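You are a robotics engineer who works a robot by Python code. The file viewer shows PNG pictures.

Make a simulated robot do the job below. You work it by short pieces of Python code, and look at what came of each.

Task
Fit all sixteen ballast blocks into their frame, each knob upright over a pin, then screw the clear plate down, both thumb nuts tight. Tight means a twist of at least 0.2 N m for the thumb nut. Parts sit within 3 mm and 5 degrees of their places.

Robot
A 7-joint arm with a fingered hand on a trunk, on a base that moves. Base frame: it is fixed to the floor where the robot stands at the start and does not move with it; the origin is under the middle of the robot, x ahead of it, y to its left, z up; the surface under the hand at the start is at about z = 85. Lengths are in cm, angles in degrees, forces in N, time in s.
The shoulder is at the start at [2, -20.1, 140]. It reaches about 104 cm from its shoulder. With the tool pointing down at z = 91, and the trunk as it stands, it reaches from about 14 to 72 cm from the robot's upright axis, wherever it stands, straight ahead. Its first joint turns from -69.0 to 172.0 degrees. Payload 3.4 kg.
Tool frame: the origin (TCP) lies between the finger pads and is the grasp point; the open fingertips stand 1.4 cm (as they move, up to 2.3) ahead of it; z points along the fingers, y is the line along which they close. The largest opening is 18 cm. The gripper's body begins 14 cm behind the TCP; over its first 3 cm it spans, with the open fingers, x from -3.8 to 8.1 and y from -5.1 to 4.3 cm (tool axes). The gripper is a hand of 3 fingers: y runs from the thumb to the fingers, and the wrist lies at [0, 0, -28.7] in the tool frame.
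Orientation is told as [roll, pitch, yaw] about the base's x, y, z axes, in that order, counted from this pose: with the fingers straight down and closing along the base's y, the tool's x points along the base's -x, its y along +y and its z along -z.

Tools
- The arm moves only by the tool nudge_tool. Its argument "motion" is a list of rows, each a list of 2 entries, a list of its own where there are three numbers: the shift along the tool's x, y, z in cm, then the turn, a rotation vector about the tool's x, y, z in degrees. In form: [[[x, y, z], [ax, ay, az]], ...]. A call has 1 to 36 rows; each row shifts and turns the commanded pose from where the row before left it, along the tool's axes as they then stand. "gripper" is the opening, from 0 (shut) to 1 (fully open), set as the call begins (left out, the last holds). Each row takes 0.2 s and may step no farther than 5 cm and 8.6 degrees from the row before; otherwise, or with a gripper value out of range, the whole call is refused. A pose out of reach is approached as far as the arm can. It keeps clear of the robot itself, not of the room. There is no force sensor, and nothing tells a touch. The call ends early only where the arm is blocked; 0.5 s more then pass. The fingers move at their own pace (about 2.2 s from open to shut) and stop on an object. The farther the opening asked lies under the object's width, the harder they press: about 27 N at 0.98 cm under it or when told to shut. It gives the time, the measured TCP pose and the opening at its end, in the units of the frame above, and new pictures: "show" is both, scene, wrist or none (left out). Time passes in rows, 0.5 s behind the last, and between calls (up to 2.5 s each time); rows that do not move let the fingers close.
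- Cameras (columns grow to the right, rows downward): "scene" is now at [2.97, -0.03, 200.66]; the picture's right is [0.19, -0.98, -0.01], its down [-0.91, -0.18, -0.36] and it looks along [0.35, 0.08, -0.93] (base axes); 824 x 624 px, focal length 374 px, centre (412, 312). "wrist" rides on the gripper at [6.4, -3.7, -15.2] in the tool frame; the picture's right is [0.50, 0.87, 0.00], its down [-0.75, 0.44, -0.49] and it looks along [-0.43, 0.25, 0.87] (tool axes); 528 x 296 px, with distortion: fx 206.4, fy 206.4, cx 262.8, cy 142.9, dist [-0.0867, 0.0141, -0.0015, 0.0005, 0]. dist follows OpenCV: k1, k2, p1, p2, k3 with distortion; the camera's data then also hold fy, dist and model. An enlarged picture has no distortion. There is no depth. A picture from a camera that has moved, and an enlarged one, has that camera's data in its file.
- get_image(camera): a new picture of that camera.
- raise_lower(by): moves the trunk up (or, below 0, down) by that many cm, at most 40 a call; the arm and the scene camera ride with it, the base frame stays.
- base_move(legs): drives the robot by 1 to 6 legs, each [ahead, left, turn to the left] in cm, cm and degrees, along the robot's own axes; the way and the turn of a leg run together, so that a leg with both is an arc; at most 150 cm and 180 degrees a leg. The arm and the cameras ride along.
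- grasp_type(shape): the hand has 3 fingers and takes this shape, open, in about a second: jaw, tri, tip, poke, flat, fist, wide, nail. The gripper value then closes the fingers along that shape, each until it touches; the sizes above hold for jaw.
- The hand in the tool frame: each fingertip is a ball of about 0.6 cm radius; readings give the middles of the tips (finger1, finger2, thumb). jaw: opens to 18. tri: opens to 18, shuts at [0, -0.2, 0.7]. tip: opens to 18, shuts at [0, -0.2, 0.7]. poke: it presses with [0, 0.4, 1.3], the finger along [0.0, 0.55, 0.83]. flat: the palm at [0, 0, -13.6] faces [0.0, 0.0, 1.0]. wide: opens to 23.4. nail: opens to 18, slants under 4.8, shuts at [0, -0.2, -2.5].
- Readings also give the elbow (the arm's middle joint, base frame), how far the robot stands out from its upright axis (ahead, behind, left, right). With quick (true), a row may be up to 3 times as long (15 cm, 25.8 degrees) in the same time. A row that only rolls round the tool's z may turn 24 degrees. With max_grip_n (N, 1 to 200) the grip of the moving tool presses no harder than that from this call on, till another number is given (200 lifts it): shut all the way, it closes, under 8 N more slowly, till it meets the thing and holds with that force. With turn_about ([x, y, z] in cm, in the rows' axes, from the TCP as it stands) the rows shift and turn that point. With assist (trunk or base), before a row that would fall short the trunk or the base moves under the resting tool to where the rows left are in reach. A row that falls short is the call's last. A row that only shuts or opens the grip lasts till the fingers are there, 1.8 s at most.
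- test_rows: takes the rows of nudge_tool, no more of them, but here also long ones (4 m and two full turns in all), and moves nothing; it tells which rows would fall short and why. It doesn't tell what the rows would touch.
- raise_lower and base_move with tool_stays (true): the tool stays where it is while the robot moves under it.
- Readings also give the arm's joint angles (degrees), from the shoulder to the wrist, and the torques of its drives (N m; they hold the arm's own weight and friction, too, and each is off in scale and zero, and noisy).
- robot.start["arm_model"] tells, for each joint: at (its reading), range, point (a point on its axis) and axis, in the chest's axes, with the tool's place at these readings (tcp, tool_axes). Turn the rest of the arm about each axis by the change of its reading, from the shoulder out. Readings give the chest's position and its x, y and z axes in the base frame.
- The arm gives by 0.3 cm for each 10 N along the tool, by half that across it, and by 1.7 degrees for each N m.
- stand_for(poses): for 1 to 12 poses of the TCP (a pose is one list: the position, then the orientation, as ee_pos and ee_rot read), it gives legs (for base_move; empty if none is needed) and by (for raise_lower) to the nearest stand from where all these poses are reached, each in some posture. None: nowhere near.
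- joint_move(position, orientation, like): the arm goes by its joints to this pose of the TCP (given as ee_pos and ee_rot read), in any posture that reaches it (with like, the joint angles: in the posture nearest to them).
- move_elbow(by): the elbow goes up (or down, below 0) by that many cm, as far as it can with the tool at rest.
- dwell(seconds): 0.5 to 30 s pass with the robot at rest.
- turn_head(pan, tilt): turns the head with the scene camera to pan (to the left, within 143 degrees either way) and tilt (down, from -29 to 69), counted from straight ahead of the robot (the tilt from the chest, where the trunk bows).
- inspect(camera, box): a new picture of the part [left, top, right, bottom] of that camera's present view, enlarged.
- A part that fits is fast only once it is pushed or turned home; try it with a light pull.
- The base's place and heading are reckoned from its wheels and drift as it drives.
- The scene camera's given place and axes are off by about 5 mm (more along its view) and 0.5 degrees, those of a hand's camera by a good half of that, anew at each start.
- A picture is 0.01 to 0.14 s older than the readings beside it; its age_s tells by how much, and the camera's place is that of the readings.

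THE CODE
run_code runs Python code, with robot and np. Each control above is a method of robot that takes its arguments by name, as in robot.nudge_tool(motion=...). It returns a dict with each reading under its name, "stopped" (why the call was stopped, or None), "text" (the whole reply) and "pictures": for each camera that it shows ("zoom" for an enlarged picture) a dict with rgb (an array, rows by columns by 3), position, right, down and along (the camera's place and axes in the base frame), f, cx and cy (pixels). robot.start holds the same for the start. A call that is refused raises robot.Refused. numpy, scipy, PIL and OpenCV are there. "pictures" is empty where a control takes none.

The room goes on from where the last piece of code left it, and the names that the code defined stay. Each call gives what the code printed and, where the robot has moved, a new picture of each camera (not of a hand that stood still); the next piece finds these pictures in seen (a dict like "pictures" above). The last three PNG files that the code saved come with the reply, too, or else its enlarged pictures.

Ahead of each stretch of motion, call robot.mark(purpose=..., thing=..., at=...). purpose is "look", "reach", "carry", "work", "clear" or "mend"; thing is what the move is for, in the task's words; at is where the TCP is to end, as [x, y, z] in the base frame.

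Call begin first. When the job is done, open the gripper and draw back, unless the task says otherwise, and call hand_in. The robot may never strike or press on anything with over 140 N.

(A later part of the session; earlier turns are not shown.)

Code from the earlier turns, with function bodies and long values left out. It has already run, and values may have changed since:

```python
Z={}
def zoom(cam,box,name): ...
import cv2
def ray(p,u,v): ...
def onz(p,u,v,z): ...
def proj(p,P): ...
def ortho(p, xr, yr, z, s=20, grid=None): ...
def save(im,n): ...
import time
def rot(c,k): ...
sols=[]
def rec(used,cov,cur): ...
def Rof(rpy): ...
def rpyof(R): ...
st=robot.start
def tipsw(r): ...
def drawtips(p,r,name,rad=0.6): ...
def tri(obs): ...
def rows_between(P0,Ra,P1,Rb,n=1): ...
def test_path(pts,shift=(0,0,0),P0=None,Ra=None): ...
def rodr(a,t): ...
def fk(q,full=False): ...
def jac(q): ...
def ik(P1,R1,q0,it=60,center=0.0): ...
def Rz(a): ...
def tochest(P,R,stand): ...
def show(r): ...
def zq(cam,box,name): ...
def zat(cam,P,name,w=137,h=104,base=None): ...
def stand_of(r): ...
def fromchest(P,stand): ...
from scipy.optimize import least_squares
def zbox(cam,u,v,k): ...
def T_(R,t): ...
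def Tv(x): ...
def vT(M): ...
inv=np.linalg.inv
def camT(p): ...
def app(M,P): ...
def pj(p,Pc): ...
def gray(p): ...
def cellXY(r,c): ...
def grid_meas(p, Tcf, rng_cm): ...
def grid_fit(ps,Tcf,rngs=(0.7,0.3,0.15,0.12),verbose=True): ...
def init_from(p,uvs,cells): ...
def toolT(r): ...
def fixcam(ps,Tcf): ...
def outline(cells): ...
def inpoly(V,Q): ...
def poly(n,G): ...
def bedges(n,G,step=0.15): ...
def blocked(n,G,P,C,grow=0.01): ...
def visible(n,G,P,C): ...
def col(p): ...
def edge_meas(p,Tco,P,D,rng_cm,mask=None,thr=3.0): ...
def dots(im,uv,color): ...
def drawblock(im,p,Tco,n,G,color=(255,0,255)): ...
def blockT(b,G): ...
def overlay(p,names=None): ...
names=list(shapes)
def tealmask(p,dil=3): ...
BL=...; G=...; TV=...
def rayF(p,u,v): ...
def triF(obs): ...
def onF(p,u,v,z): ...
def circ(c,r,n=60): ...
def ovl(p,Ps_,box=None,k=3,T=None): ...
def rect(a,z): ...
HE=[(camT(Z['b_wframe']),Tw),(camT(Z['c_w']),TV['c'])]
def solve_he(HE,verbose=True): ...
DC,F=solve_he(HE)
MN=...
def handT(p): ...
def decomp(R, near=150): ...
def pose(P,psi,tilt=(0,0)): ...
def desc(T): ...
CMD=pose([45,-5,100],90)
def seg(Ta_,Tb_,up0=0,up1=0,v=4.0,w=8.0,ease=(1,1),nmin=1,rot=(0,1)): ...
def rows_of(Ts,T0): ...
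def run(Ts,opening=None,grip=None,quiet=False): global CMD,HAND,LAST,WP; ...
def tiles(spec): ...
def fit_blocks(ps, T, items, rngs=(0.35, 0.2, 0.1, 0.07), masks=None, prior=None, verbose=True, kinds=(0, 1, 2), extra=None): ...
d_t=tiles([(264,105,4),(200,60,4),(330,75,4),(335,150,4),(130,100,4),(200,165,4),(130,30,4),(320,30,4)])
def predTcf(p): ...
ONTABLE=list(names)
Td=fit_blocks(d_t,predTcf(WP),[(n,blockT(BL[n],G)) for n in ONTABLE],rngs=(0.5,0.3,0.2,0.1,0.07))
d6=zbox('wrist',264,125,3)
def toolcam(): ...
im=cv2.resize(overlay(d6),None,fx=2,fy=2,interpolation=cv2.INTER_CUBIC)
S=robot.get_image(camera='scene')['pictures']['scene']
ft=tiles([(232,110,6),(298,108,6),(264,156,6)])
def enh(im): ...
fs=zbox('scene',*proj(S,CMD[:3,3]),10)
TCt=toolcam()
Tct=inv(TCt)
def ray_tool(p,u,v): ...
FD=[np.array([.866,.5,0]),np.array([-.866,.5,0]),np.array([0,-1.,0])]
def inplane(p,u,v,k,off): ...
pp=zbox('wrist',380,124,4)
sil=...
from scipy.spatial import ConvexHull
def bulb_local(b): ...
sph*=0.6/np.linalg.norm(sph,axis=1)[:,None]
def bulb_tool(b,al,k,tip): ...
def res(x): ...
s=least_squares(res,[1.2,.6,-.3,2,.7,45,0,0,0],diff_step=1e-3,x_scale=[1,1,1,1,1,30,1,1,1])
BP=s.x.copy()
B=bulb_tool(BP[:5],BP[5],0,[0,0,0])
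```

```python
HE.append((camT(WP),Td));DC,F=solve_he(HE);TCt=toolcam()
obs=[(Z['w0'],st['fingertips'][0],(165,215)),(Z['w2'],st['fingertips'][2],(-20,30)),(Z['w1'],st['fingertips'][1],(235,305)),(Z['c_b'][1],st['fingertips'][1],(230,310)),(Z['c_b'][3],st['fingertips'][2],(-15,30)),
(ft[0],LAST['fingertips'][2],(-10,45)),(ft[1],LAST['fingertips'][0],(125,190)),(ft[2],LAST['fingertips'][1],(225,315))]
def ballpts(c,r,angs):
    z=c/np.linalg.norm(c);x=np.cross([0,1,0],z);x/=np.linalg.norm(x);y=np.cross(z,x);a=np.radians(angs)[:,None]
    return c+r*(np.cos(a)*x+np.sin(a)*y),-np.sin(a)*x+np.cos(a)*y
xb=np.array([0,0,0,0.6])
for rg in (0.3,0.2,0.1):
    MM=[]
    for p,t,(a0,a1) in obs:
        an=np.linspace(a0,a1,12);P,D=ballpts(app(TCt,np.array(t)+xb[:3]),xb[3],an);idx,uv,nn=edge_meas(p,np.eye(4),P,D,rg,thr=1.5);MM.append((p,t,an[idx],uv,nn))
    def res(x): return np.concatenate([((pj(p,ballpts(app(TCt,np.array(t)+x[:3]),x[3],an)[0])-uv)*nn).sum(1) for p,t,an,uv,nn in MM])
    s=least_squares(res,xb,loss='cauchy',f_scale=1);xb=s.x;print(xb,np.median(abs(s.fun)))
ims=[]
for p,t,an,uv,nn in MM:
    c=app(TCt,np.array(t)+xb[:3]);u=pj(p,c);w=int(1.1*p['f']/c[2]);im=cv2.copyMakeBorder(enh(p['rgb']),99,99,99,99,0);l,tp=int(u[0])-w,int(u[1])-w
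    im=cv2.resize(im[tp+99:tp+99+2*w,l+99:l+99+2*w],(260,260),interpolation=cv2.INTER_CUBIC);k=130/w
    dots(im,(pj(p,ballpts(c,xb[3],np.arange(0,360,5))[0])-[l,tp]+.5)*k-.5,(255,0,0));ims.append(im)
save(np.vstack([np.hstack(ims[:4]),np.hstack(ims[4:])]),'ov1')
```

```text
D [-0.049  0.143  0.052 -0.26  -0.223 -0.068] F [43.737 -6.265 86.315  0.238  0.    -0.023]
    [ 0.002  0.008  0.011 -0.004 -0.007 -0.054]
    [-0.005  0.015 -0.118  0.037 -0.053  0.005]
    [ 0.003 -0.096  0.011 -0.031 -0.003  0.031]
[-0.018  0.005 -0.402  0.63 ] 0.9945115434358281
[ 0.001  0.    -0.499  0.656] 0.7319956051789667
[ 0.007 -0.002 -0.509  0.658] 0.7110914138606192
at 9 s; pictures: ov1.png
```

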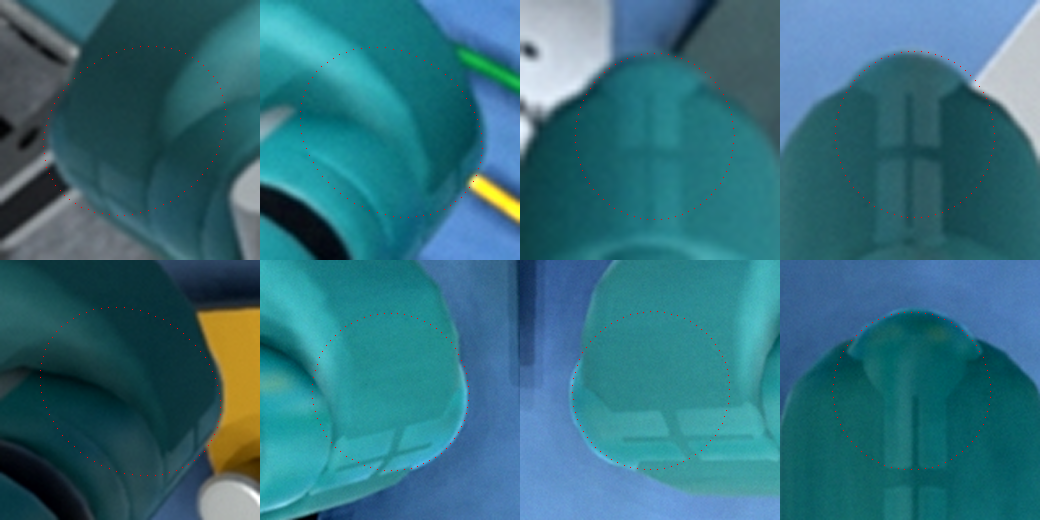

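```python
ORG=app(TCt,xb[:3]).copy()   # tool origin in the true camera frame
def solve_he(HE,verbose=True):
    def res(x):
        F=T_(Rz(x[9]),x[6:9])@Tv([0,0,0,x[10],x[11],0]);D=Tv(x[:6]);o=[x[:3]/0.5,x[3:6]/0.25,x[10:12]/0.05,(app(inv(D)@inv(MN),[0,0,0])-ORG)/0.02]
        for C,Tcf in HE:
            e=vT(inv(F)@C@D@Tcf);o+=[e[:3]/0.04,e[3:5]/0.08,e[5:]/0.04]
        return np.concatenate(o)
    s=least_squares(res,np.r_[np.zeros(6),43.5,-6.5,86.2,0,0,0],loss='soft_l1');x=s.x
    F=T_(Rz(x[9]),x[6:9])@Tv([0,0,0,x[10],x[11],0]);D=Tv(x[:6])
    if verbose:
        print('D',x[:6],'F',x[6:])
        for C,Tcf in HE[-8:]: print('   ',vT(inv(F)@C@D@Tcf))
    return D,F
DC,F=solve_he(HE);TCt=toolcam()
Td2=fit_blocks(d_t[:1],Td,[('greenZ',blockT(BL['greenZ'],G))],rngs=(0.1,0.07),prior=np.array([.2,.2,.05,.05,.05,.5]))
print('tool in frame',desc(inv(Td)@TCt),desc(inv(Td2)@TCt))
GH=1.0
want=pose([*BL['greenZ'][:2],G['zt']+GH+0.82],60)
d=inv(inv(Td2)@TCt)@want;print(vT(d))
r=run(seg(CMD,CMD@d,v=1.5,nmin=4),opening=2.4)
e_t=tiles([(264,105,4),(200,60,4),(330,75,4),(335,150,4),(130,100,4)])
Te=fit_blocks(e_t,predTcf(WP),[(n,blockT(BL[n],G)) for n in ONTABLE],rngs=(0.3,0.2,0.1,0.07));fixcam(e_t,Te)
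print('tool in frame',desc(inv(Te)@TCt),'want',desc(want))
e6=zbox('wrist',264,120,4);e6['Tcf']=Te;save(cv2.resize(overlay(e6),None,fx=2,fy=2,interpolation=cv2.INTER_CUBIC),'ov1')
```

```text
D [-0.058 -0.1    0.498 -0.257 -0.205 -0.063] F [43.735 -6.265 85.8    0.241  0.001 -0.015]
    [ 0.003  0.019  0.024  0.009 -0.003 -0.052]
    [-0.008  0.022 -0.111  0.025 -0.047  0.006]
    [ 0.006 -0.09   0.019 -0.034  0.007  0.033]
n 70 med 0.36 inl 0.8
tool in frame [ 1.154 32.281  6.751 59.719 -0.265  0.31 ] [ 1.135 32.281  6.677 59.983 -0.288  0.307]
[ 0.223 -0.001  3.715  0.122 -0.403 -0.017]
t 10.3 open 2.33 cmd [44.512 25.614 88.855 60.017  0.288 -0.307] hand-cmd [ 0.212  0.12  -0.015 -0.107 -0.29  -0.001]
   q [63.7, 5.5, -94.1, 91.3, -116.9, 84.6, 122.3] tq [18.42, -2.62, 8.32, 3.11, 0.73, -0.1, 0.02] tips [[1.63, 0.92, 0.71], [-1.59, 0.87, 0.65], [-0.03, -1.96, 0.82]] trunk 3.7
n 794 med 0.27 inl 0.86
tool in frame [ 1.019 31.957  3.102 59.735 -0.036 -0.178] want [ 1.004 32.069  2.964 60.     0.     0.   ]
at 10 s; pictures: scene, wrist, ov1.png
```

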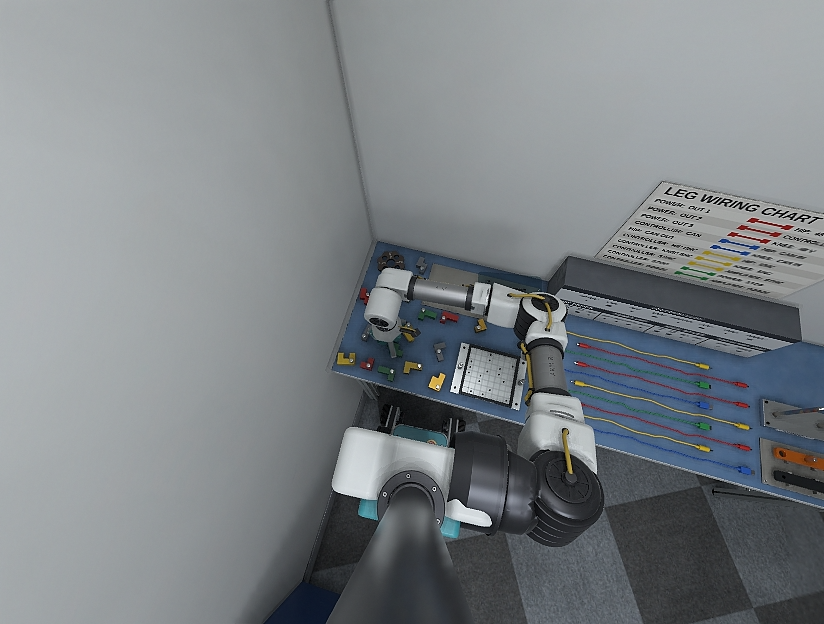

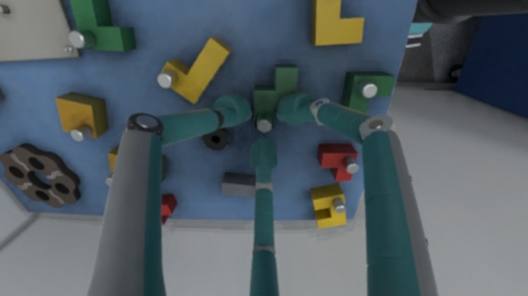

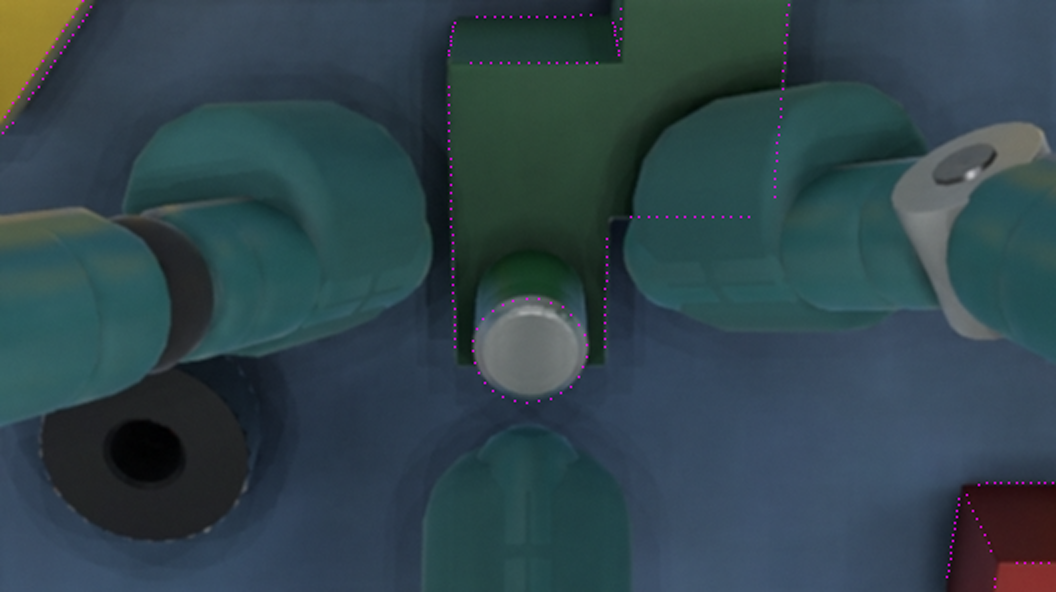

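```python
d=inv(inv(Te)@TCt)@pose([*BL['greenZ'][:2],G['zt']+GH+0.73],59.8)
d[:3,:3]=np.eye(3)
r=run([CMD@d])
r=run([CMD],opening=0,grip=15)
def snap(spec=[(264,95,4),(264,135,4)]): return tiles(spec)
g_t=tiles([(264,105,4),(200,60,4),(330,75,4),(335,150,4),(130,100,4)])
Tg=fit_blocks(g_t,predTcf(WP),[(n,blockT(BL[n],G)) for n in ONTABLE if n!='greenZ'],rngs=(0.3,0.2,0.1,0.07));fixcam(g_t,Tg)
print('tool in frame',desc(inv(Tg)@TCt))
e6=zbox('wrist',264,110,4);e6['Tcf']=Tg;save(cv2.resize(overlay(e6),None,fx=2,fy=2,interpolation=cv2.INTER_CUBIC),'ov1')
```

```text
t 11.1 open 2.33 cmd [44.498 25.727 88.627 60.017  0.288 -0.307] hand-cmd [ 0.036 -0.047  0.011 -0.05  -0.383  0.085]
   q [63.5, 5.3, -94.2, 91.0, -117.1, 84.4, 122.3] tq [18.18, -3.66, 8.45, 3.63, 0.73, -0.14, 0.07] tips [[1.63, 0.92, 0.71], [-1.59, 0.87, 0.65], [-0.03, -1.96, 0.82]] trunk 3.7
t 12.3 open 0.66 cmd [44.498 25.727 88.627 60.017  0.288 -0.307] hand-cmd [ 0.035 -0.055 -0.038 -0.051 -0.375  0.092]
   q [63.4, 5.3, -94.2, 91.0, -117.1, 84.4, 122.3] tq [18.56, -3.19, 8.77, 3.92, 0.87, -0.02, 0.06] tips [[0.77, 0.56, 0.73], [-0.94, 0.48, 0.72], [-0.01, -0.78, 0.69]] trunk 3.7
n 638 med 0.22 inl 0.93
tool in frame [ 0.957 32.082  2.799 59.708 -0.052 -0.151]
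at 12 s; pictures: scene, wrist, ov1.png
```

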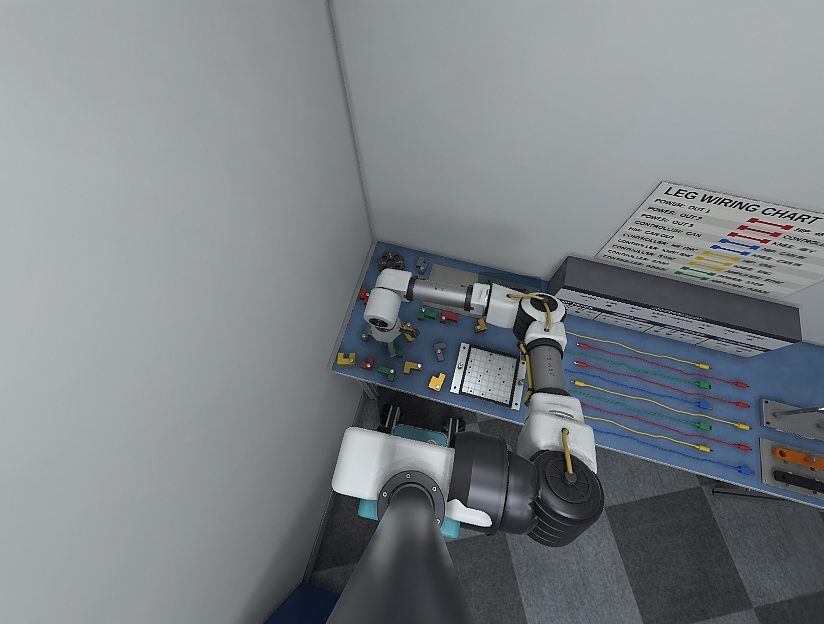

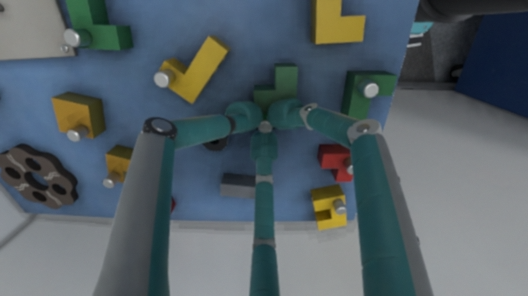

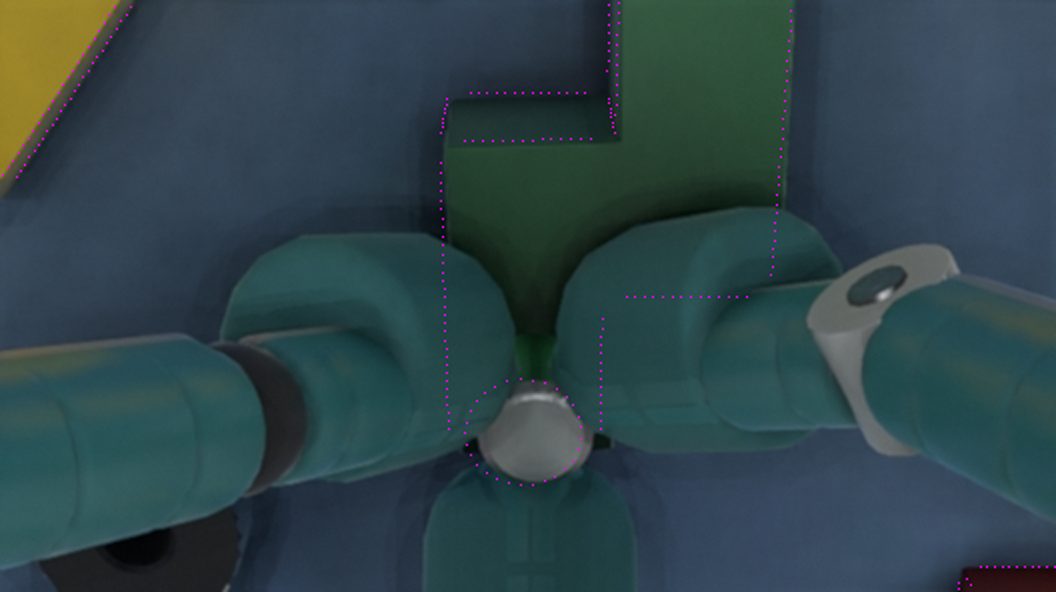

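```python
SOL={n:(k,p) for n,k,p,cc in sols[0]}
PLACED={}   # name -> 4x4 pose in the frame
def slotT(n,dz=0): k,p=SOL[n];return T_(Rz(90*k),[*cellXY(*p),G['H']+dz])
def fit_hand(ps,Tcb,n,prior=np.array([.2,.2,.04,1.0,1.0,3.0]),rngs=(0.2,0.1,0.07)):
    return fit_blocks(ps,Tcb,[(n,np.eye(4))],rngs=rngs,prior=prior)
Tcb=fit_hand([g_t[0],e6],Tg@blockT(BL['greenZ'],G),'greenZ',prior=np.array([.2,.2,.01,.2,.2,3.0]))
INH=inv(TCt)@Tcb;print('block in frame',vT(inv(Tg)@Tcb),'in hand',INH[:3,3])
def travel(Ta_,Tb_,zc,v=4.2,w=8.0,rad=3.0,ease=(1,1),slow=1.6):
    # up to zc, across, down; rounded corners; the turn runs with the crossing
    a=desc(Ta_);b=desc(Tb_);A=np.r_[a[:2],max(zc,a[2])];B=np.r_[b[:2],max(zc,b[2])]
    L=np.linalg.norm(B-A);e=(B-A)/max(L,1e-6);t=np.linspace(0,1,60)[:,None]
    r0=min(rad,A[2]-a[2]);r1=min(rad,B[2]-b[2]);h0=min(2.2*rad,L/2);h1=h0
    def q(p0,p1,p2): return (1-t)**2*p0+2*t*(1-t)*p1+t*t*p2
    def l(p0,p1): return p0+(p1-p0)*t
    P=np.vstack([l(a[:3],A-[0,0,r0]),q(A-[0,0,r0],A,A+e*h0),l(A+e*h0,B-e*h1),q(B-e*h1,B,B-[0,0,r1]),l(B-[0,0,r1],b[:3])])
    if L>1e-3: ur=np.clip((P[:,:2]-A[:2])@e[:2]/max((B-A)[:2]@e[:2],1e-6),0,1)[:,None]
    else: ur=np.clip((np.arange(300)-60)/180,0,1)[:,None]
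    O=a[3:]+(b[3:]-a[3:])*ur;dP=np.diff(P,axis=0)
    ds=np.maximum(np.sqrt((dP[:,0]**2+dP[:,1]**2+(slow*dP[:,2])**2))/v,np.linalg.norm(np.diff(O,axis=0),axis=1)/w)+1e-9
    S=np.r_[0,np.cumsum(ds)];L=S[-1];n=int(np.ceil(L))
    while True:
        wt=np.ones(n);i=np.arange(n)
        if ease[0]: wt=np.minimum(wt,(i+1)/3)
        if ease[1]: wt=np.minimum(wt,(n-i)/3.5)
        if L/wt.sum()*wt.max()<=1.0: break
        n+=1
    ss=np.cumsum(wt)/wt.sum()*L;X=np.c_[P,O];X=np.stack([np.interp(ss,S,X[:,k]) for k in range(6)],1)
    return [pose(x[:3],x[3],x[4:]) for x in X]
print(desc(inv(F)@CMD),desc(inv(Tg)@TCt))
n='greenZ';ONTABLE.remove(n)
want=slotT(n,1.3)@inv(INH);print(desc(want))
tgt=F@want;Ts=travel(CMD,tgt,85.8+10.2);print(len(Ts),robot.test_rows(motion=rows_of(Ts,CMD))['text'][:200])
robot.mark(purpose="carry",thing="green Z ballast block",at=[float(x) for x in (F@slotT(n)@inv(INH))[:3,3]])
r=run(Ts)
h_t=tiles([(264,100,4),(264,50,4),(180,70,4),(350,70,4),(210,175,4),(320,175,4)])
Th,_=grid_fit(h_t,predTcf(WP),(0.5,0.3,0.15,0.12));fixcam(h_t,Th)
print('tool in frame',desc(inv(Th)@TCt),'want',desc(want))
Tcb=fit_hand(h_t[:2],TCt@INH,n);print('block err',vT(inv(slotT(n,1.3))@inv(Th)@Tcb),'slip',vT(inv(TCt@INH)@Tcb))
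im=h_t[0]['rgb'].copy();drawblock(im,h_t[0],Tcb,n,G);save(cv2.resize(im,None,fx=2,fy=2,interpolation=cv2.INTER_CUBIC),'ov1')
S=robot.get_image(camera='scene')['pictures']['scene'];hs=zbox('scene',*proj(S,[43.5,-6.5,87]),6);save(hs['rgb'],'ov2')
```

```text
n 72 med 0.49 inl 0.6
block in frame [ 0.96  32.069  1.145 -0.029 -0.118 -0.032] in hand [ 0.011 -0.005  1.653]
[ 0.898 31.989  2.826 59.775  0.286 -0.294] [ 0.957 32.082  2.799 59.708 -0.052 -0.151]
[ 0.9    0.913  4.911 59.74  -0.023 -0.033]
14 every row is in reach
fingertips at the last pose, as now bent (base frame): [[43.8, -5.8, 90.0], [44.7, -4.3, 90.0], [45.3, -5.8, 90.0]]
t 15.6 open 0.71 cmd [44.63  -5.349 90.712 59.981 -0.022 -0.047] hand-cmd [-0.104  0.03  -0.034  0.076  0.007 -0.002]
   q [64.6, 54.3, -95.1, 121.9, -117.0, 76.9, 105.6] tq [14.24, 3.45, 7.44, 3.89, 0.8, -0.1, 0.14] tips [[0.77, 0.56, 0.73], [-0.94, 0.48, 0.72], [-0.01, -0.78, 0.69]] trunk 3.7
n 427 rms px 0.045
tool in frame [ 0.84   0.997  4.778 59.793 -0.07   0.084] want [ 0.9    0.913  4.911 59.74  -0.023 -0.033]
n 170 med 0.28 inl 0.76
block err [-0.11   0.201 -0.193  2.028  2.574  2.662] slip [-0.046  0.118 -0.06   2.074  2.456  2.612]
at 16 s; pictures: scene, wrist, ov1.png, ov2.png
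```

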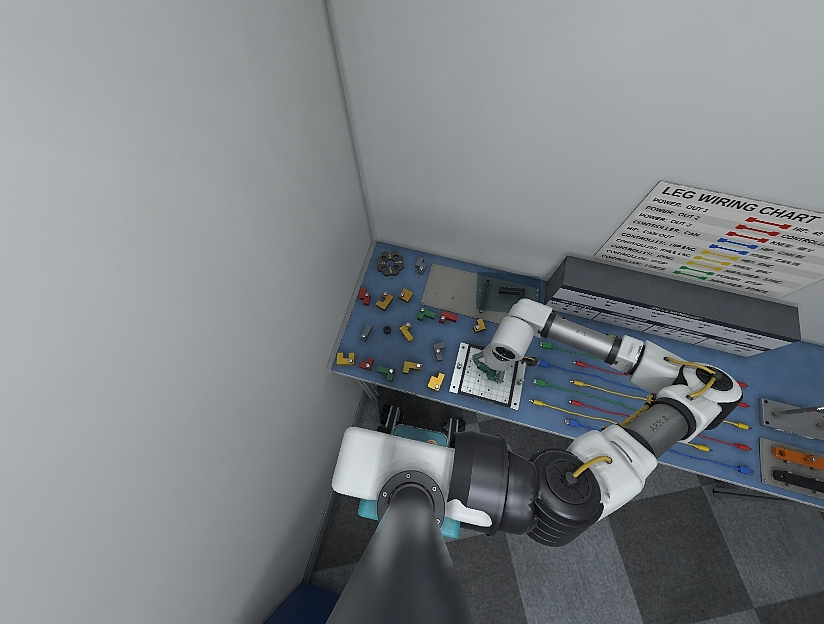

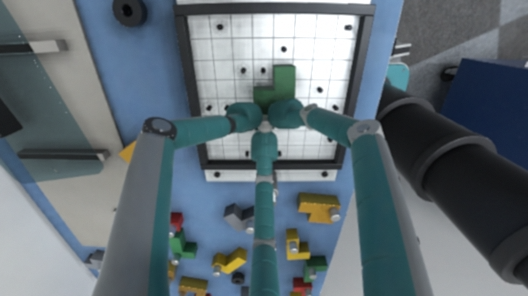

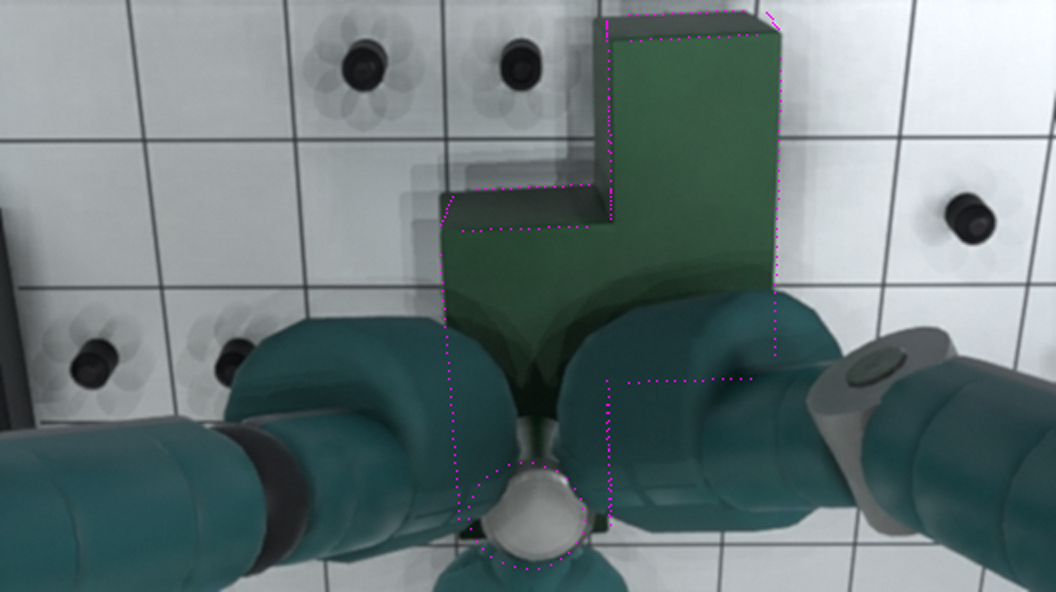

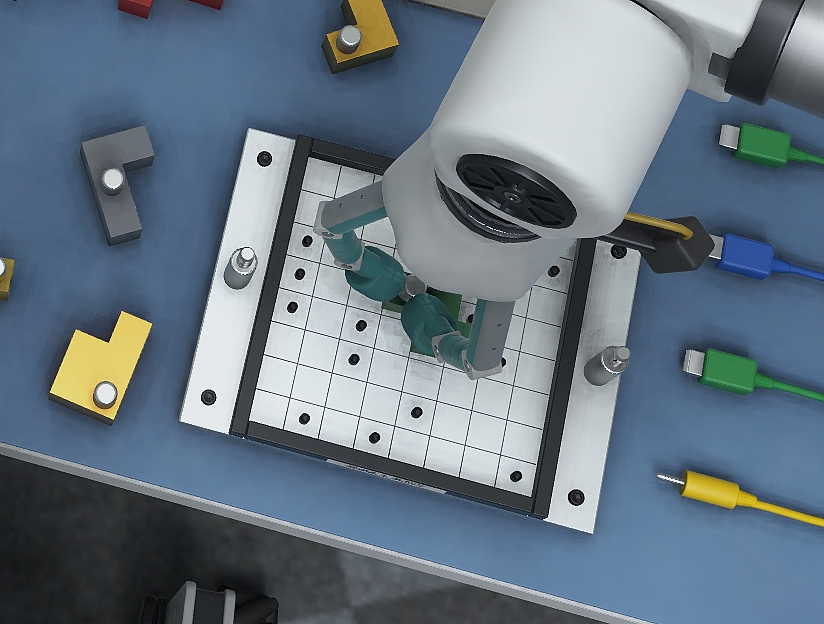

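```python
def hand_caps(tips):
    caps=[];z=np.array([0,0,1.])
    for k in range(3):
        t=np.array(tips[k]);f=FD[k];r=t@f
        dip=t+f*2.6-z*3.5;pip=f*(5.3+0.4*r)-z*7.8;base=f*2.8-z*15.5
        s=(dip-t)/np.linalg.norm(dip-t);e=f*0.81+z*0.59
        caps+=[(t,dip,0.72),(t+.62*e+.45*s,t+.62*e+1.3*s,1.3),(dip,pip,0.95),(pip,base,1.1)]
    caps+=[(np.array([0,0,-17.]),np.array([0,0,-29.]),4.7),(np.array([3,-1.7,-19.]),np.array([6.9,-4,-16.5]),1.5)]
    return caps
def caps_block(caps,P,C):
    # P points, C camera, both in tool coordinates; True where hidden
    hid=np.zeros(len(P),bool);d=C-P;L=np.linalg.norm(d,axis=1);d=d/L[:,None]
    for a,b,r in caps:
        if min(np.linalg.norm(a-C),np.linalg.norm(b-C))<r+4 and r>1.4: continue
        for q in np.linspace(a,b,max(2,int(np.linalg.norm(b-a)/(0.5*r))+1)):
            t=np.clip(((q-P)*d).sum(1),0,L);hid|=np.linalg.norm(P+t[:,None]*d-q,axis=1)<r
    return hid
def mask_of(p):
    if '_m' not in p: p['_m']=tealmask(p,4)
    return p['_m']
def knobcircle(r=0.5,n=36):
    a=np.linspace(0,2*np.pi,n,endpoint=False);return np.c_[r*np.cos(a),r*np.sin(a),a*0+G['kh']],np.c_[-np.sin(a),np.cos(a),a*0]
def vis_pts(n,B,p,TF=None,others=(),step=0.12,caps=None,kinds=(0,1,2)):
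    # B block pose in frame; returns indices of edge points seen in picture p
    P,D,K=bedges(n,G,step);Cf=inv(p['Tcf'])[:3,3];v=visible(n,G,P,app(inv(B),Cf))&np.isin(K,kinds)
    Tco=p['Tcf']@B;uv=pj(p,app(Tco,P));top=P.copy();top[:,2]=0;t=pj(p,app(Tco,top+0.05*D))-pj(p,app(Tco,top));t/=np.linalg.norm(t,axis=1)[:,None]+1e-9
    du=uv-pj(p,app(Tco,top));sep=abs(du[:,0]*t[:,1]-du[:,1]*t[:,0])
    thin=(K==1)&v&(sep<4);v&=~thin
    ti=np.where(thin&(sep>0.7))[0];v[ti-1]=False
    Pf=app(B,P)
    if TF is not None: v[v]&=~caps_block(caps,app(inv(TF),Pf[v]),app(inv(TF),Cf))
    for m,Bm in others:
        if np.linalg.norm(Bm[:2,3]-B[:2,3])<11 and v.any(): v[v]&=~blocked(m,G,app(inv(Bm),Pf[v]),app(inv(Bm),Cf),0.03)
    return P[v],D[v],K[v]
def pivot(x): return T_(np.eye(3),[0,0,GH])@Tv(x)@T_(np.eye(3),[0,0,-GH])
def escore(p,Tco,P,D):
    uv=pj(p,app(Tco,P));t=pj(p,app(Tco,P+0.05*D))-uv;t/=np.linalg.norm(t,axis=1)[:,None]+1e-9;nn=np.c_[-t[:,1],t[:,0]]
    H,W=p['rgb'].shape[:2];ok=(uv[:,0]>4)&(uv[:,0]<W-5)&(uv[:,1]>4)&(uv[:,1]<H-5);uv=uv[ok];nn=nn[ok]
    ok=~mask_of(p)[uv[:,1].astype(int),uv[:,0].astype(int)];uv=uv[ok];nn=nn[ok];c=col(p)
    a=np.round(uv+1.8*nn).astype(int);b=np.round(uv-1.8*nn).astype(int)
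    return (np.tanh(np.linalg.norm(c[a[:,1],a[:,0]]-c[b[:,1],b[:,0]],axis=1)/14)-0.45).sum()
def refine(n,B,ps,TF,caps,B0,prior,others=(),rngs=(0.1,0.06,0.05)):
    for rg in rngs:
        MM=[]
        for p in ps:
            P,D,K=vis_pts(n,B,p,TF,others,caps=caps)
            if len(P)<3: continue
            idx,uv,nn=edge_meas(p,p['Tcf']@B,P,D,rg,mask_of(p),thr=2.0)
            if len(idx)>2: MM.append((p,P[idx],uv,nn))
        def res(x):
            BB=B@pivot(x);o=[((pj(p,app(p['Tcf']@BB,P))-uv)*nn).sum(1) for p,P,uv,nn in MM]
            e=vT(T_(np.eye(3),[0,0,-GH])@inv(B0)@BB@T_(np.eye(3),[0,0,GH]));o.append(np.repeat(e/prior/6,36));return np.concatenate(o)
        s=least_squares(res,np.zeros(6),loss='cauchy',f_scale=0.5);B=B@pivot(s.x)
    nd=sum(len(m[1]) for m in MM);f=abs(s.fun[:nd]);cov=np.linalg.inv(s.jac.T@s.jac)
    return B,nd,(f<0.7).sum(),np.sqrt(np.diag(cov))
def search(n,B0,ps,TF,caps,others=(),span=7,yaws=(-3,-1.5,0,1.5,3),prior=np.array([.08,.08,.04,6,6,5.]),ntop=5,verbose=True):
    sc=[]
    for rx in np.arange(-span,span+.1,1.0):
        for ry in np.arange(-span,span+.1,1.0):
            B=B0@pivot([0,0,0,rx,ry,0]);vp=[vis_pts(n,B,p,TF,others,0.3,caps) for p in ps]
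            for rz in yaws:
                BB=B0@pivot([0,0,0,rx,ry,rz]);sc.append((sum(escore(p,p['Tcf']@BB,v[0],v[1]) for p,v in zip(ps,vp)),rx,ry,rz))
    sc.sort(reverse=True);out=[]
    for s_,rx,ry,rz in sc[:ntop]:
        B,nd,ni,sd=refine(n,B0@pivot([0,0,0,rx,ry,rz]),ps,TF,caps,B0,prior,others)
        out.append((ni-0.5*(nd-ni),B,sd))
        if verbose: print('  ',round(s_,1),(rx,ry,rz),'->',vT(T_(np.eye(3),[0,0,-GH])@inv(B0)@B@T_(np.eye(3),[0,0,GH])),nd,ni)
    out.sort(key=lambda o:-o[0]);print('   sd',out[0][2]);return out[0][1]
def viewfit(n,B,ps,TF,caps,others=(),name='ov1'):
    ims=[]
    for p in ps:
        P,D,K=vis_pts(n,B,p,TF,others,0.12,caps);V=poly(n,G);c=pj(p,app(p['Tcf']@B,np.vstack([np.c_[V,V[:,0]*0+z] for z in (0,-2)]+[[0,0,1.4]])))
        H,W=p['rgb'].shape[:2];m=0.8*p['f']/app(p['Tcf']@B,[0,0,0])[2]
        box=[max(0,c[:,0].min()-m),max(0,c[:,1].min()-m),min(W,c[:,0].max()+m),min(H,c[:,1].max()+m)]
        if box[2]-box[0]<10 or box[3]-box[1]<10: continue
        k=min(600/(int(box[3])-int(box[1])),700/(int(box[2])-int(box[0])));im=ovl(p,[P,knobcircle()[0]],box,k,p['Tcf']@B);im=cv2.copyMakeBorder(im,0,max(0,602-im.shape[0]),0,4,0);ims.append(im[:602])
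    save(np.hstack(ims),name)
t0=time.time()
TSc=inv(camT(Z['b_frame']))  # scene: keep the frame pose as the scene camera tells it
FS=camT(Z['b_frame'])@TV['b']
hs['Tcf'],_=grid_fit([hs],inv(camT(hs))@FS,(0.4,0.2,0.12));print(vT(camT(hs)@hs['Tcf']))
TF=inv(Th)@TCt;caps=hand_caps(LAST['fingertips'])
B=search(n,TF@INH,[h_t[0],hs],TF,caps)
print('block err',vT(inv(slotT(n,1.3))@B),time.time()-t0)
viewfit(n,B,[h_t[0],hs],TF,caps)
```

```text
n 258 rms px 0.023
[43.098 -6.884 86.402 -0.368  0.06  -0.096]
   34.6 (np.float64(3.0), np.float64(-3.0), 0) -> [-0.09   0.075 -0.016  2.146 -3.339  1.835] 133 111
   34.1 (np.float64(3.0), np.float64(-1.0), 1.5) -> [-0.094  0.015  0.     3.406 -3.422  1.763] 134 108
   33.4 (np.float64(3.0), np.float64(-2.0), 1.5) -> [-0.095  0.016  0.     3.399 -3.45   1.764] 133 108
   33.0 (np.float64(4.0), np.float64(-2.0), 1.5) -> [-0.094  0.018  0.002  3.359 -3.392  1.804] 133 104
   32.9 (np.float64(4.0), np.float64(-3.0), 0) -> [-0.09   0.074 -0.017  2.158 -3.361  1.818] 133 110
   sd [0.013 0.009 0.025 0.221 0.323 0.188]
block err [-0.096  0.196 -0.146  2.102 -3.221  1.888] 6.145572900772095
at 16 s; pictures: ov1.png
```

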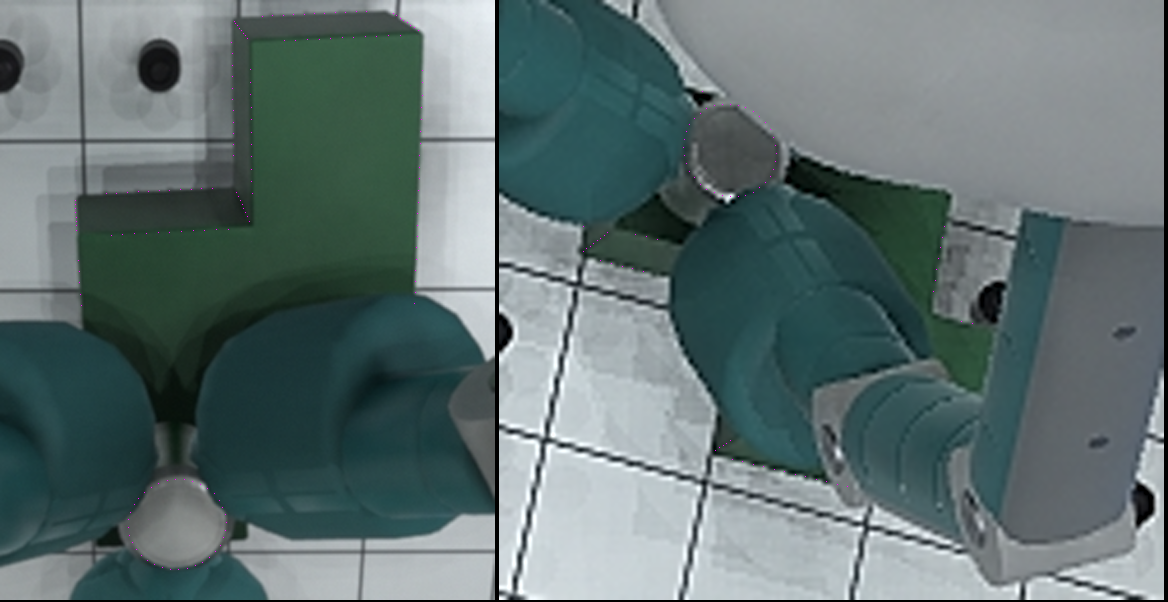

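```python
k6=zbox('wrist',264,118,6);k6['Tcf']=Th
ks=zbox('scene',*proj(S,app(FS,B[:3,3])),12);ks['Tcf']=hs['Tcf']
def ring(r,z,n=40):
    a=np.linspace(0,2*np.pi,n,endpoint=False);return np.c_[r*np.cos(a),r*np.sin(a),a*0+z],np.c_[-np.sin(a),np.cos(a),a*0]
ims=[]
for p,BB in [(k6,B),(e_t[0],blockT(BL[n],G)),(d6,blockT(BL[n],G)),(ks,B)]:
    c=pj(p,app(p['Tcf']@BB,[0,0,1.3]));w=1.0*p['f']/app(p['Tcf']@BB,[0,0,1])[2];box=[int(c[0]-w),int(c[1]-w),int(c[0]-w)+int(2*w),int(c[1]-w)+int(2*w)]
    im=ovl(p,[ring(.5,1.4,90)[0],ring(.6,1.3,90)[0]],box,500/int(2*w),p['Tcf']@BB);ims.append(cv2.resize(im,(500,500),interpolation=cv2.INTER_NEAREST))
save(np.vstack([np.hstack(ims[:2]),np.hstack(ims[2:])]),'ov1')
```

```text
at 16 s; pictures: ov1.png
```

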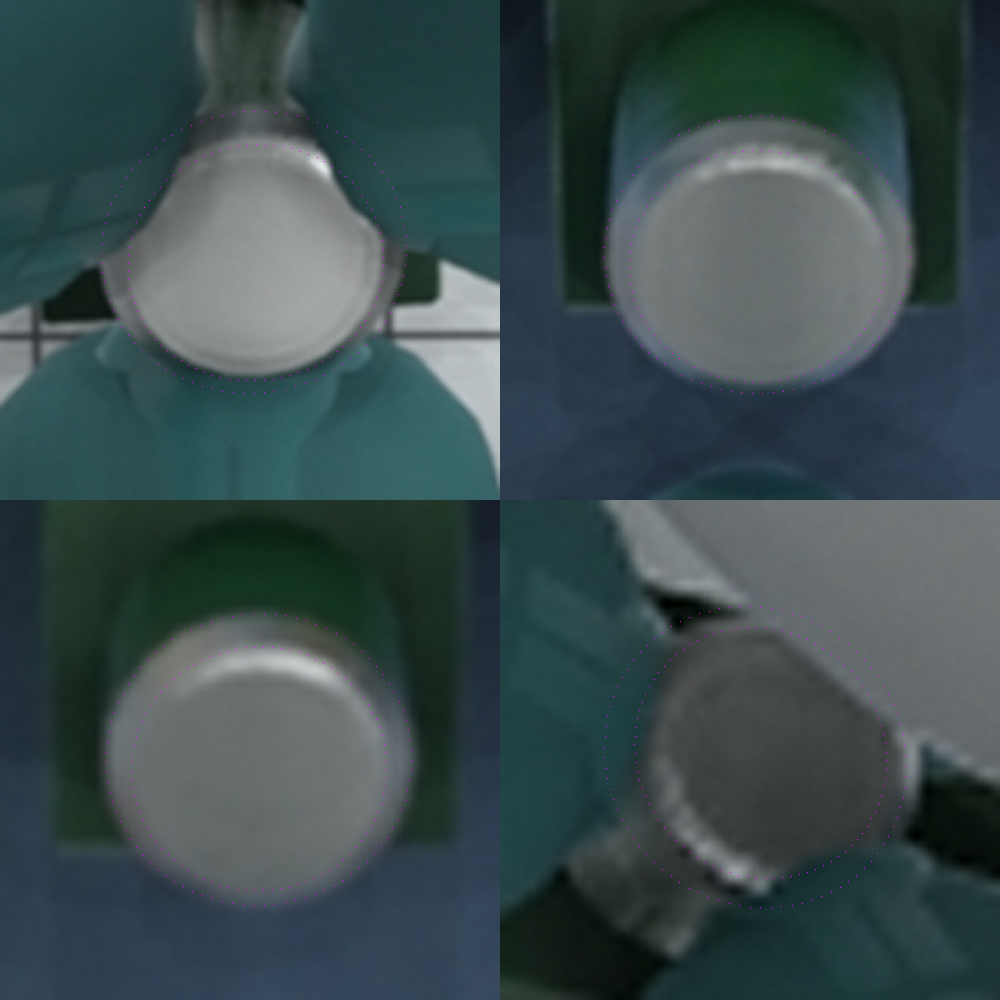

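```python
def hand_caps(tips):
    caps=[];z=np.array([0,0,1.])
    for k in range(3):
        t=np.array(tips[k]);f=FD[k];r=t@f
        dip=t+f*2.6-z*3.5;pip=f*(5.3+0.4*r)-z*7.8;base=f*2.8-z*15.5
        s=(dip-t)/np.linalg.norm(dip-t);e=f*0.81+z*0.59
        caps+=[(t,dip,0.62),(t+.62*e+.5*s,t+.62*e+1.2*s,1.05),(dip,pip,0.85),(pip,base,1.05)]
    caps+=[(np.array([0,0,-17.]),np.array([0,0,-29.]),4.5),(np.array([3,-1.7,-19.]),np.array([6.9,-4,-16.5]),1.5)]
    return caps
def mask_of(p):
    if '_m2' not in p: p['_m2']=tealmask(p,2)
    return p['_m2']
def knob_pts(B,p):
    C=app(inv(p['Tcf']@B),[0,0,0]);a0=np.arctan2(-C[1],-C[0])
    a1=a0+np.radians(np.r_[np.linspace(62,95,8),-np.linspace(62,95,8)]);a2=a0+np.radians(np.linspace(-22,22,10))
    a=np.r_[a1,a2];r=np.r_[a1*0+.6,a2*0+.51];z=np.r_[a1*0+1.29,a2*0+1.39]
    return np.c_[r*np.cos(a),r*np.sin(a),z],np.c_[-np.sin(a),np.cos(a),a*0]
def refine(n,B,ps,TF,caps,B0,prior,others=(),rngs=(0.1,0.06,0.05)):
    for rg in rngs:
        MM=[]
        for p in ps:
            P,D,K=vis_pts(n,B,p,TF,others,caps=caps)
            if len(P)>2:
                idx,uv,nn=edge_meas(p,p['Tcf']@B,P,D,rg,mask_of(p),thr=2.0)
                if len(idx)>2: MM.append((p,P[idx],uv,nn))
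            if p['rgb'].shape[0]==296:
                P,D=knob_pts(B,p);idx,uv,nn=edge_meas(p,p['Tcf']@B,P,D,rg,None,thr=4.0)
                if len(idx)>2: MM.append((p,P[idx],uv,nn))
        def res(x):
            BB=B@pivot(x);o=[((pj(p,app(p['Tcf']@BB,P))-uv)*nn).sum(1) for p,P,uv,nn in MM]
            e=vT(T_(np.eye(3),[0,0,-GH])@inv(B0)@BB@T_(np.eye(3),[0,0,GH]));o.append(np.repeat(e/prior/6,36));return np.concatenate(o)
        s=least_squares(res,np.zeros(6),loss='cauchy',f_scale=0.5);B=B@pivot(s.x)
    nd=sum(len(m[1]) for m in MM);f=abs(s.fun[:nd]);cov=np.linalg.inv(s.jac.T@s.jac)
    return B,nd,(f<0.7).sum(),np.sqrt(np.diag(cov))
caps=hand_caps(LAST['fingertips'])
B=search(n,TF@INH,[h_t[0],hs],TF,caps);print('block err',vT(inv(slotT(n,1.3))@B))
HE.append((camT(WP),Th))
INH=inv(TF)@B
want=slotT(n,0.7)@inv(INH);print(desc(want))
r=run(seg(CMD,CMD@inv(TF)@want,nmin=3,v=1,w=3),opening=0,grip=200)
def look_frame():
    global TF,caps,h_t,hs,Th
    h_t=tiles([(264,100,4),(264,40,4),(170,70,4),(360,70,4),(210,175,4),(320,175,4)])
    Th,_=grid_fit(h_t,predTcf(WP),(0.5,0.3,0.15,0.12));fixcam(h_t,Th)
    S=robot.get_image(camera='scene')['pictures']['scene'];hs=zbox('scene',*proj(S,[43.5,-6.5,87]),6)
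    hs['Tcf'],_=grid_fit([hs],inv(camT(hs))@FS,(0.4,0.2,0.12))
    TF=inv(Th)@TCt;caps=hand_caps(LAST['fingertips']);print('tool in frame',desc(TF),'want',desc(want))
look_frame()
B=search(n,TF@INH,[h_t[0],hs],TF,caps,span=3,ntop=3);print('block err',vT(inv(slotT(n,0.7))@B));viewfit(n,B,[h_t[0],hs],TF,caps)
```

```text
41.1 (np.float64(3.0), np.float64(-3.0), 0) -> [-0.086  0.065 -0.034  2.392 -3.47   1.597] 180 153
   40.1 (np.float64(3.0), np.float64(-1.0), 1.5) -> [-0.089  0.03   0.015  3.059 -3.017  2.015] 176 135
   39.6 (np.float64(4.0), np.float64(-3.0), 0) -> [-0.086  0.066 -0.035  2.375 -3.469  1.609] 182 152
   38.4 (np.float64(4.0), np.float64(-2.0), 1.5) -> [-0.089  0.032  0.013  3.03  -3.002  2.039] 175 134
   38.3 (np.float64(4.0), np.float64(-1.0), 1.5) -> [-0.086  0.064 -0.032  2.412 -3.439  1.613] 178 152
   sd [0.006 0.01  0.022 0.258 0.274 0.188]
block err [-0.089  0.191 -0.164  2.348 -3.352  1.65 ]
[ 1.026  0.873  4.34  58.143 -2.367  3.471]
t 16.7 open 0.78 cmd [44.818 -5.472 90.274 58.33  -2.33   3.332] hand-cmd [ 0.064  0.041 -0.096 -0.066 -0.078  0.068]
   q [64.8, 52.0, -95.0, 117.8, -113.6, 79.4, 105.2] tq [15.93, 3.01, 8.22, 3.75, 1.01, 0.2, 0.11] tips [[0.77, 0.56, 0.73], [-0.82, 0.58, 0.71], [-0.02, -0.65, 0.65]] trunk 3.7
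n 373 rms px 0.038
n 285 rms px 0.025
tool in frame [ 1.163  0.807  4.359 58.08  -2.375  3.475] want [ 1.026  0.873  4.34  58.143 -2.367  3.471]
   47.2 (np.float64(0.0), np.float64(0.0), 0) -> [-0.069  0.041  0.017 -1.413 -1.75   0.364] 178 155
   47.2 (np.float64(-1.0), np.float64(0.0), 0) -> [-0.069  0.041  0.017 -1.414 -1.752  0.364] 178 155
   44.6 (np.float64(0.0), np.float64(1.0), 0) -> [-0.069  0.041  0.017 -1.414 -1.746  0.364] 177 155
   sd [0.008 0.009 0.02  0.259 0.252 0.173]
block err [ 0.099 -0.05   0.037 -1.427 -1.744  0.301]
at 17 s; pictures: scene, wrist, ov1.png
```

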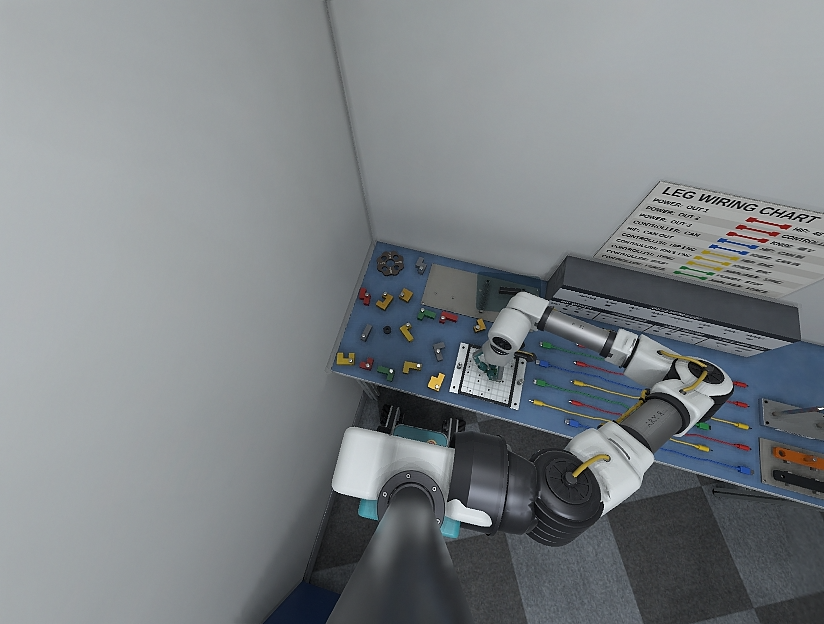

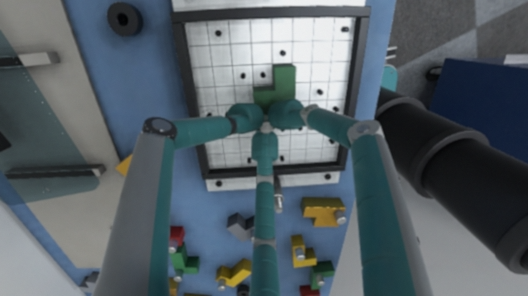

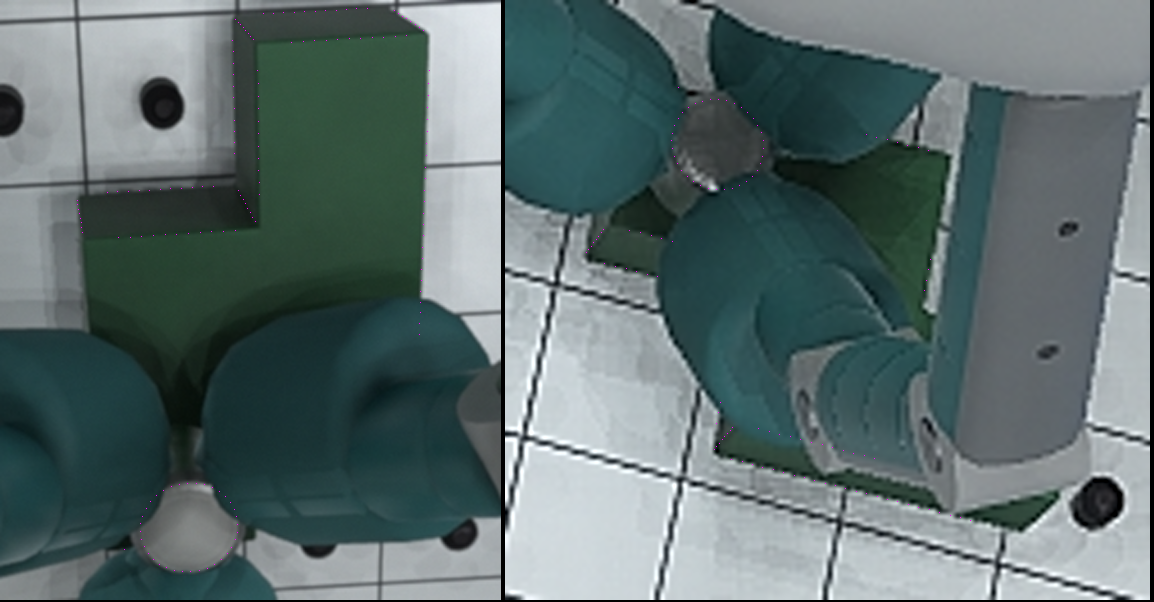

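```python
HE.append((camT(WP),Th))
INH=inv(TF)@B
want=slotT(n,0.55)@inv(INH);print(desc(want))
r=run(seg(CMD,CMD@inv(TF)@want,nmin=2,v=1,w=4,ease=(0,0)))
look_frame()
B=search(n,TF@INH,[h_t[0],hs],TF,caps,span=2,ntop=3);print('block err',vT(inv(slotT(n,0.55))@B));viewfit(n,B,[h_t[0],hs],TF,caps)
```

```text
[ 1.115  0.815  4.165 57.858 -0.929  5.226]
t 17.5 open 0.78 cmd [44.77  -5.464 90.08  58.11  -0.892  5.09 ] hand-cmd [ 0.061 -0.029 -0.078  0.283 -0.205 -0.059]
   q [64.4, 52.5, -94.6, 116.4, -111.4, 78.1, 102.7] tq [15.05, 4.08, 8.36, 3.35, 1.03, 0.05, 0.1] tips [[0.77, 0.56, 0.73], [-0.82, 0.58, 0.71], [-0.02, -0.65, 0.65]] trunk 3.7
n 380 rms px 0.036
n 275 rms px 0.024
tool in frame [ 1.098  0.833  4.155 58.133 -1.195  5.175] want [ 1.115  0.815  4.165 57.858 -0.929  5.226]
   56.4 (np.float64(0.0), np.float64(0.0), 0) -> [ 0.001 -0.002 -0.003 -0.135 -0.06   0.026] 203 178
   52.9 (np.float64(-1.0), np.float64(0.0), 0) -> [ 0.001 -0.002 -0.003 -0.136 -0.058  0.028] 203 178
   52.3 (np.float64(0.0), np.float64(1.0), 0) -> [ 0.001 -0.002 -0.003 -0.134 -0.056  0.029] 203 178
   sd [0.008 0.009 0.019 0.253 0.256 0.175]
block err [-0.013  0.006 -0.014 -0.376 -0.106  0.313]
at 17 s; pictures: scene, wrist, ov1.png
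```

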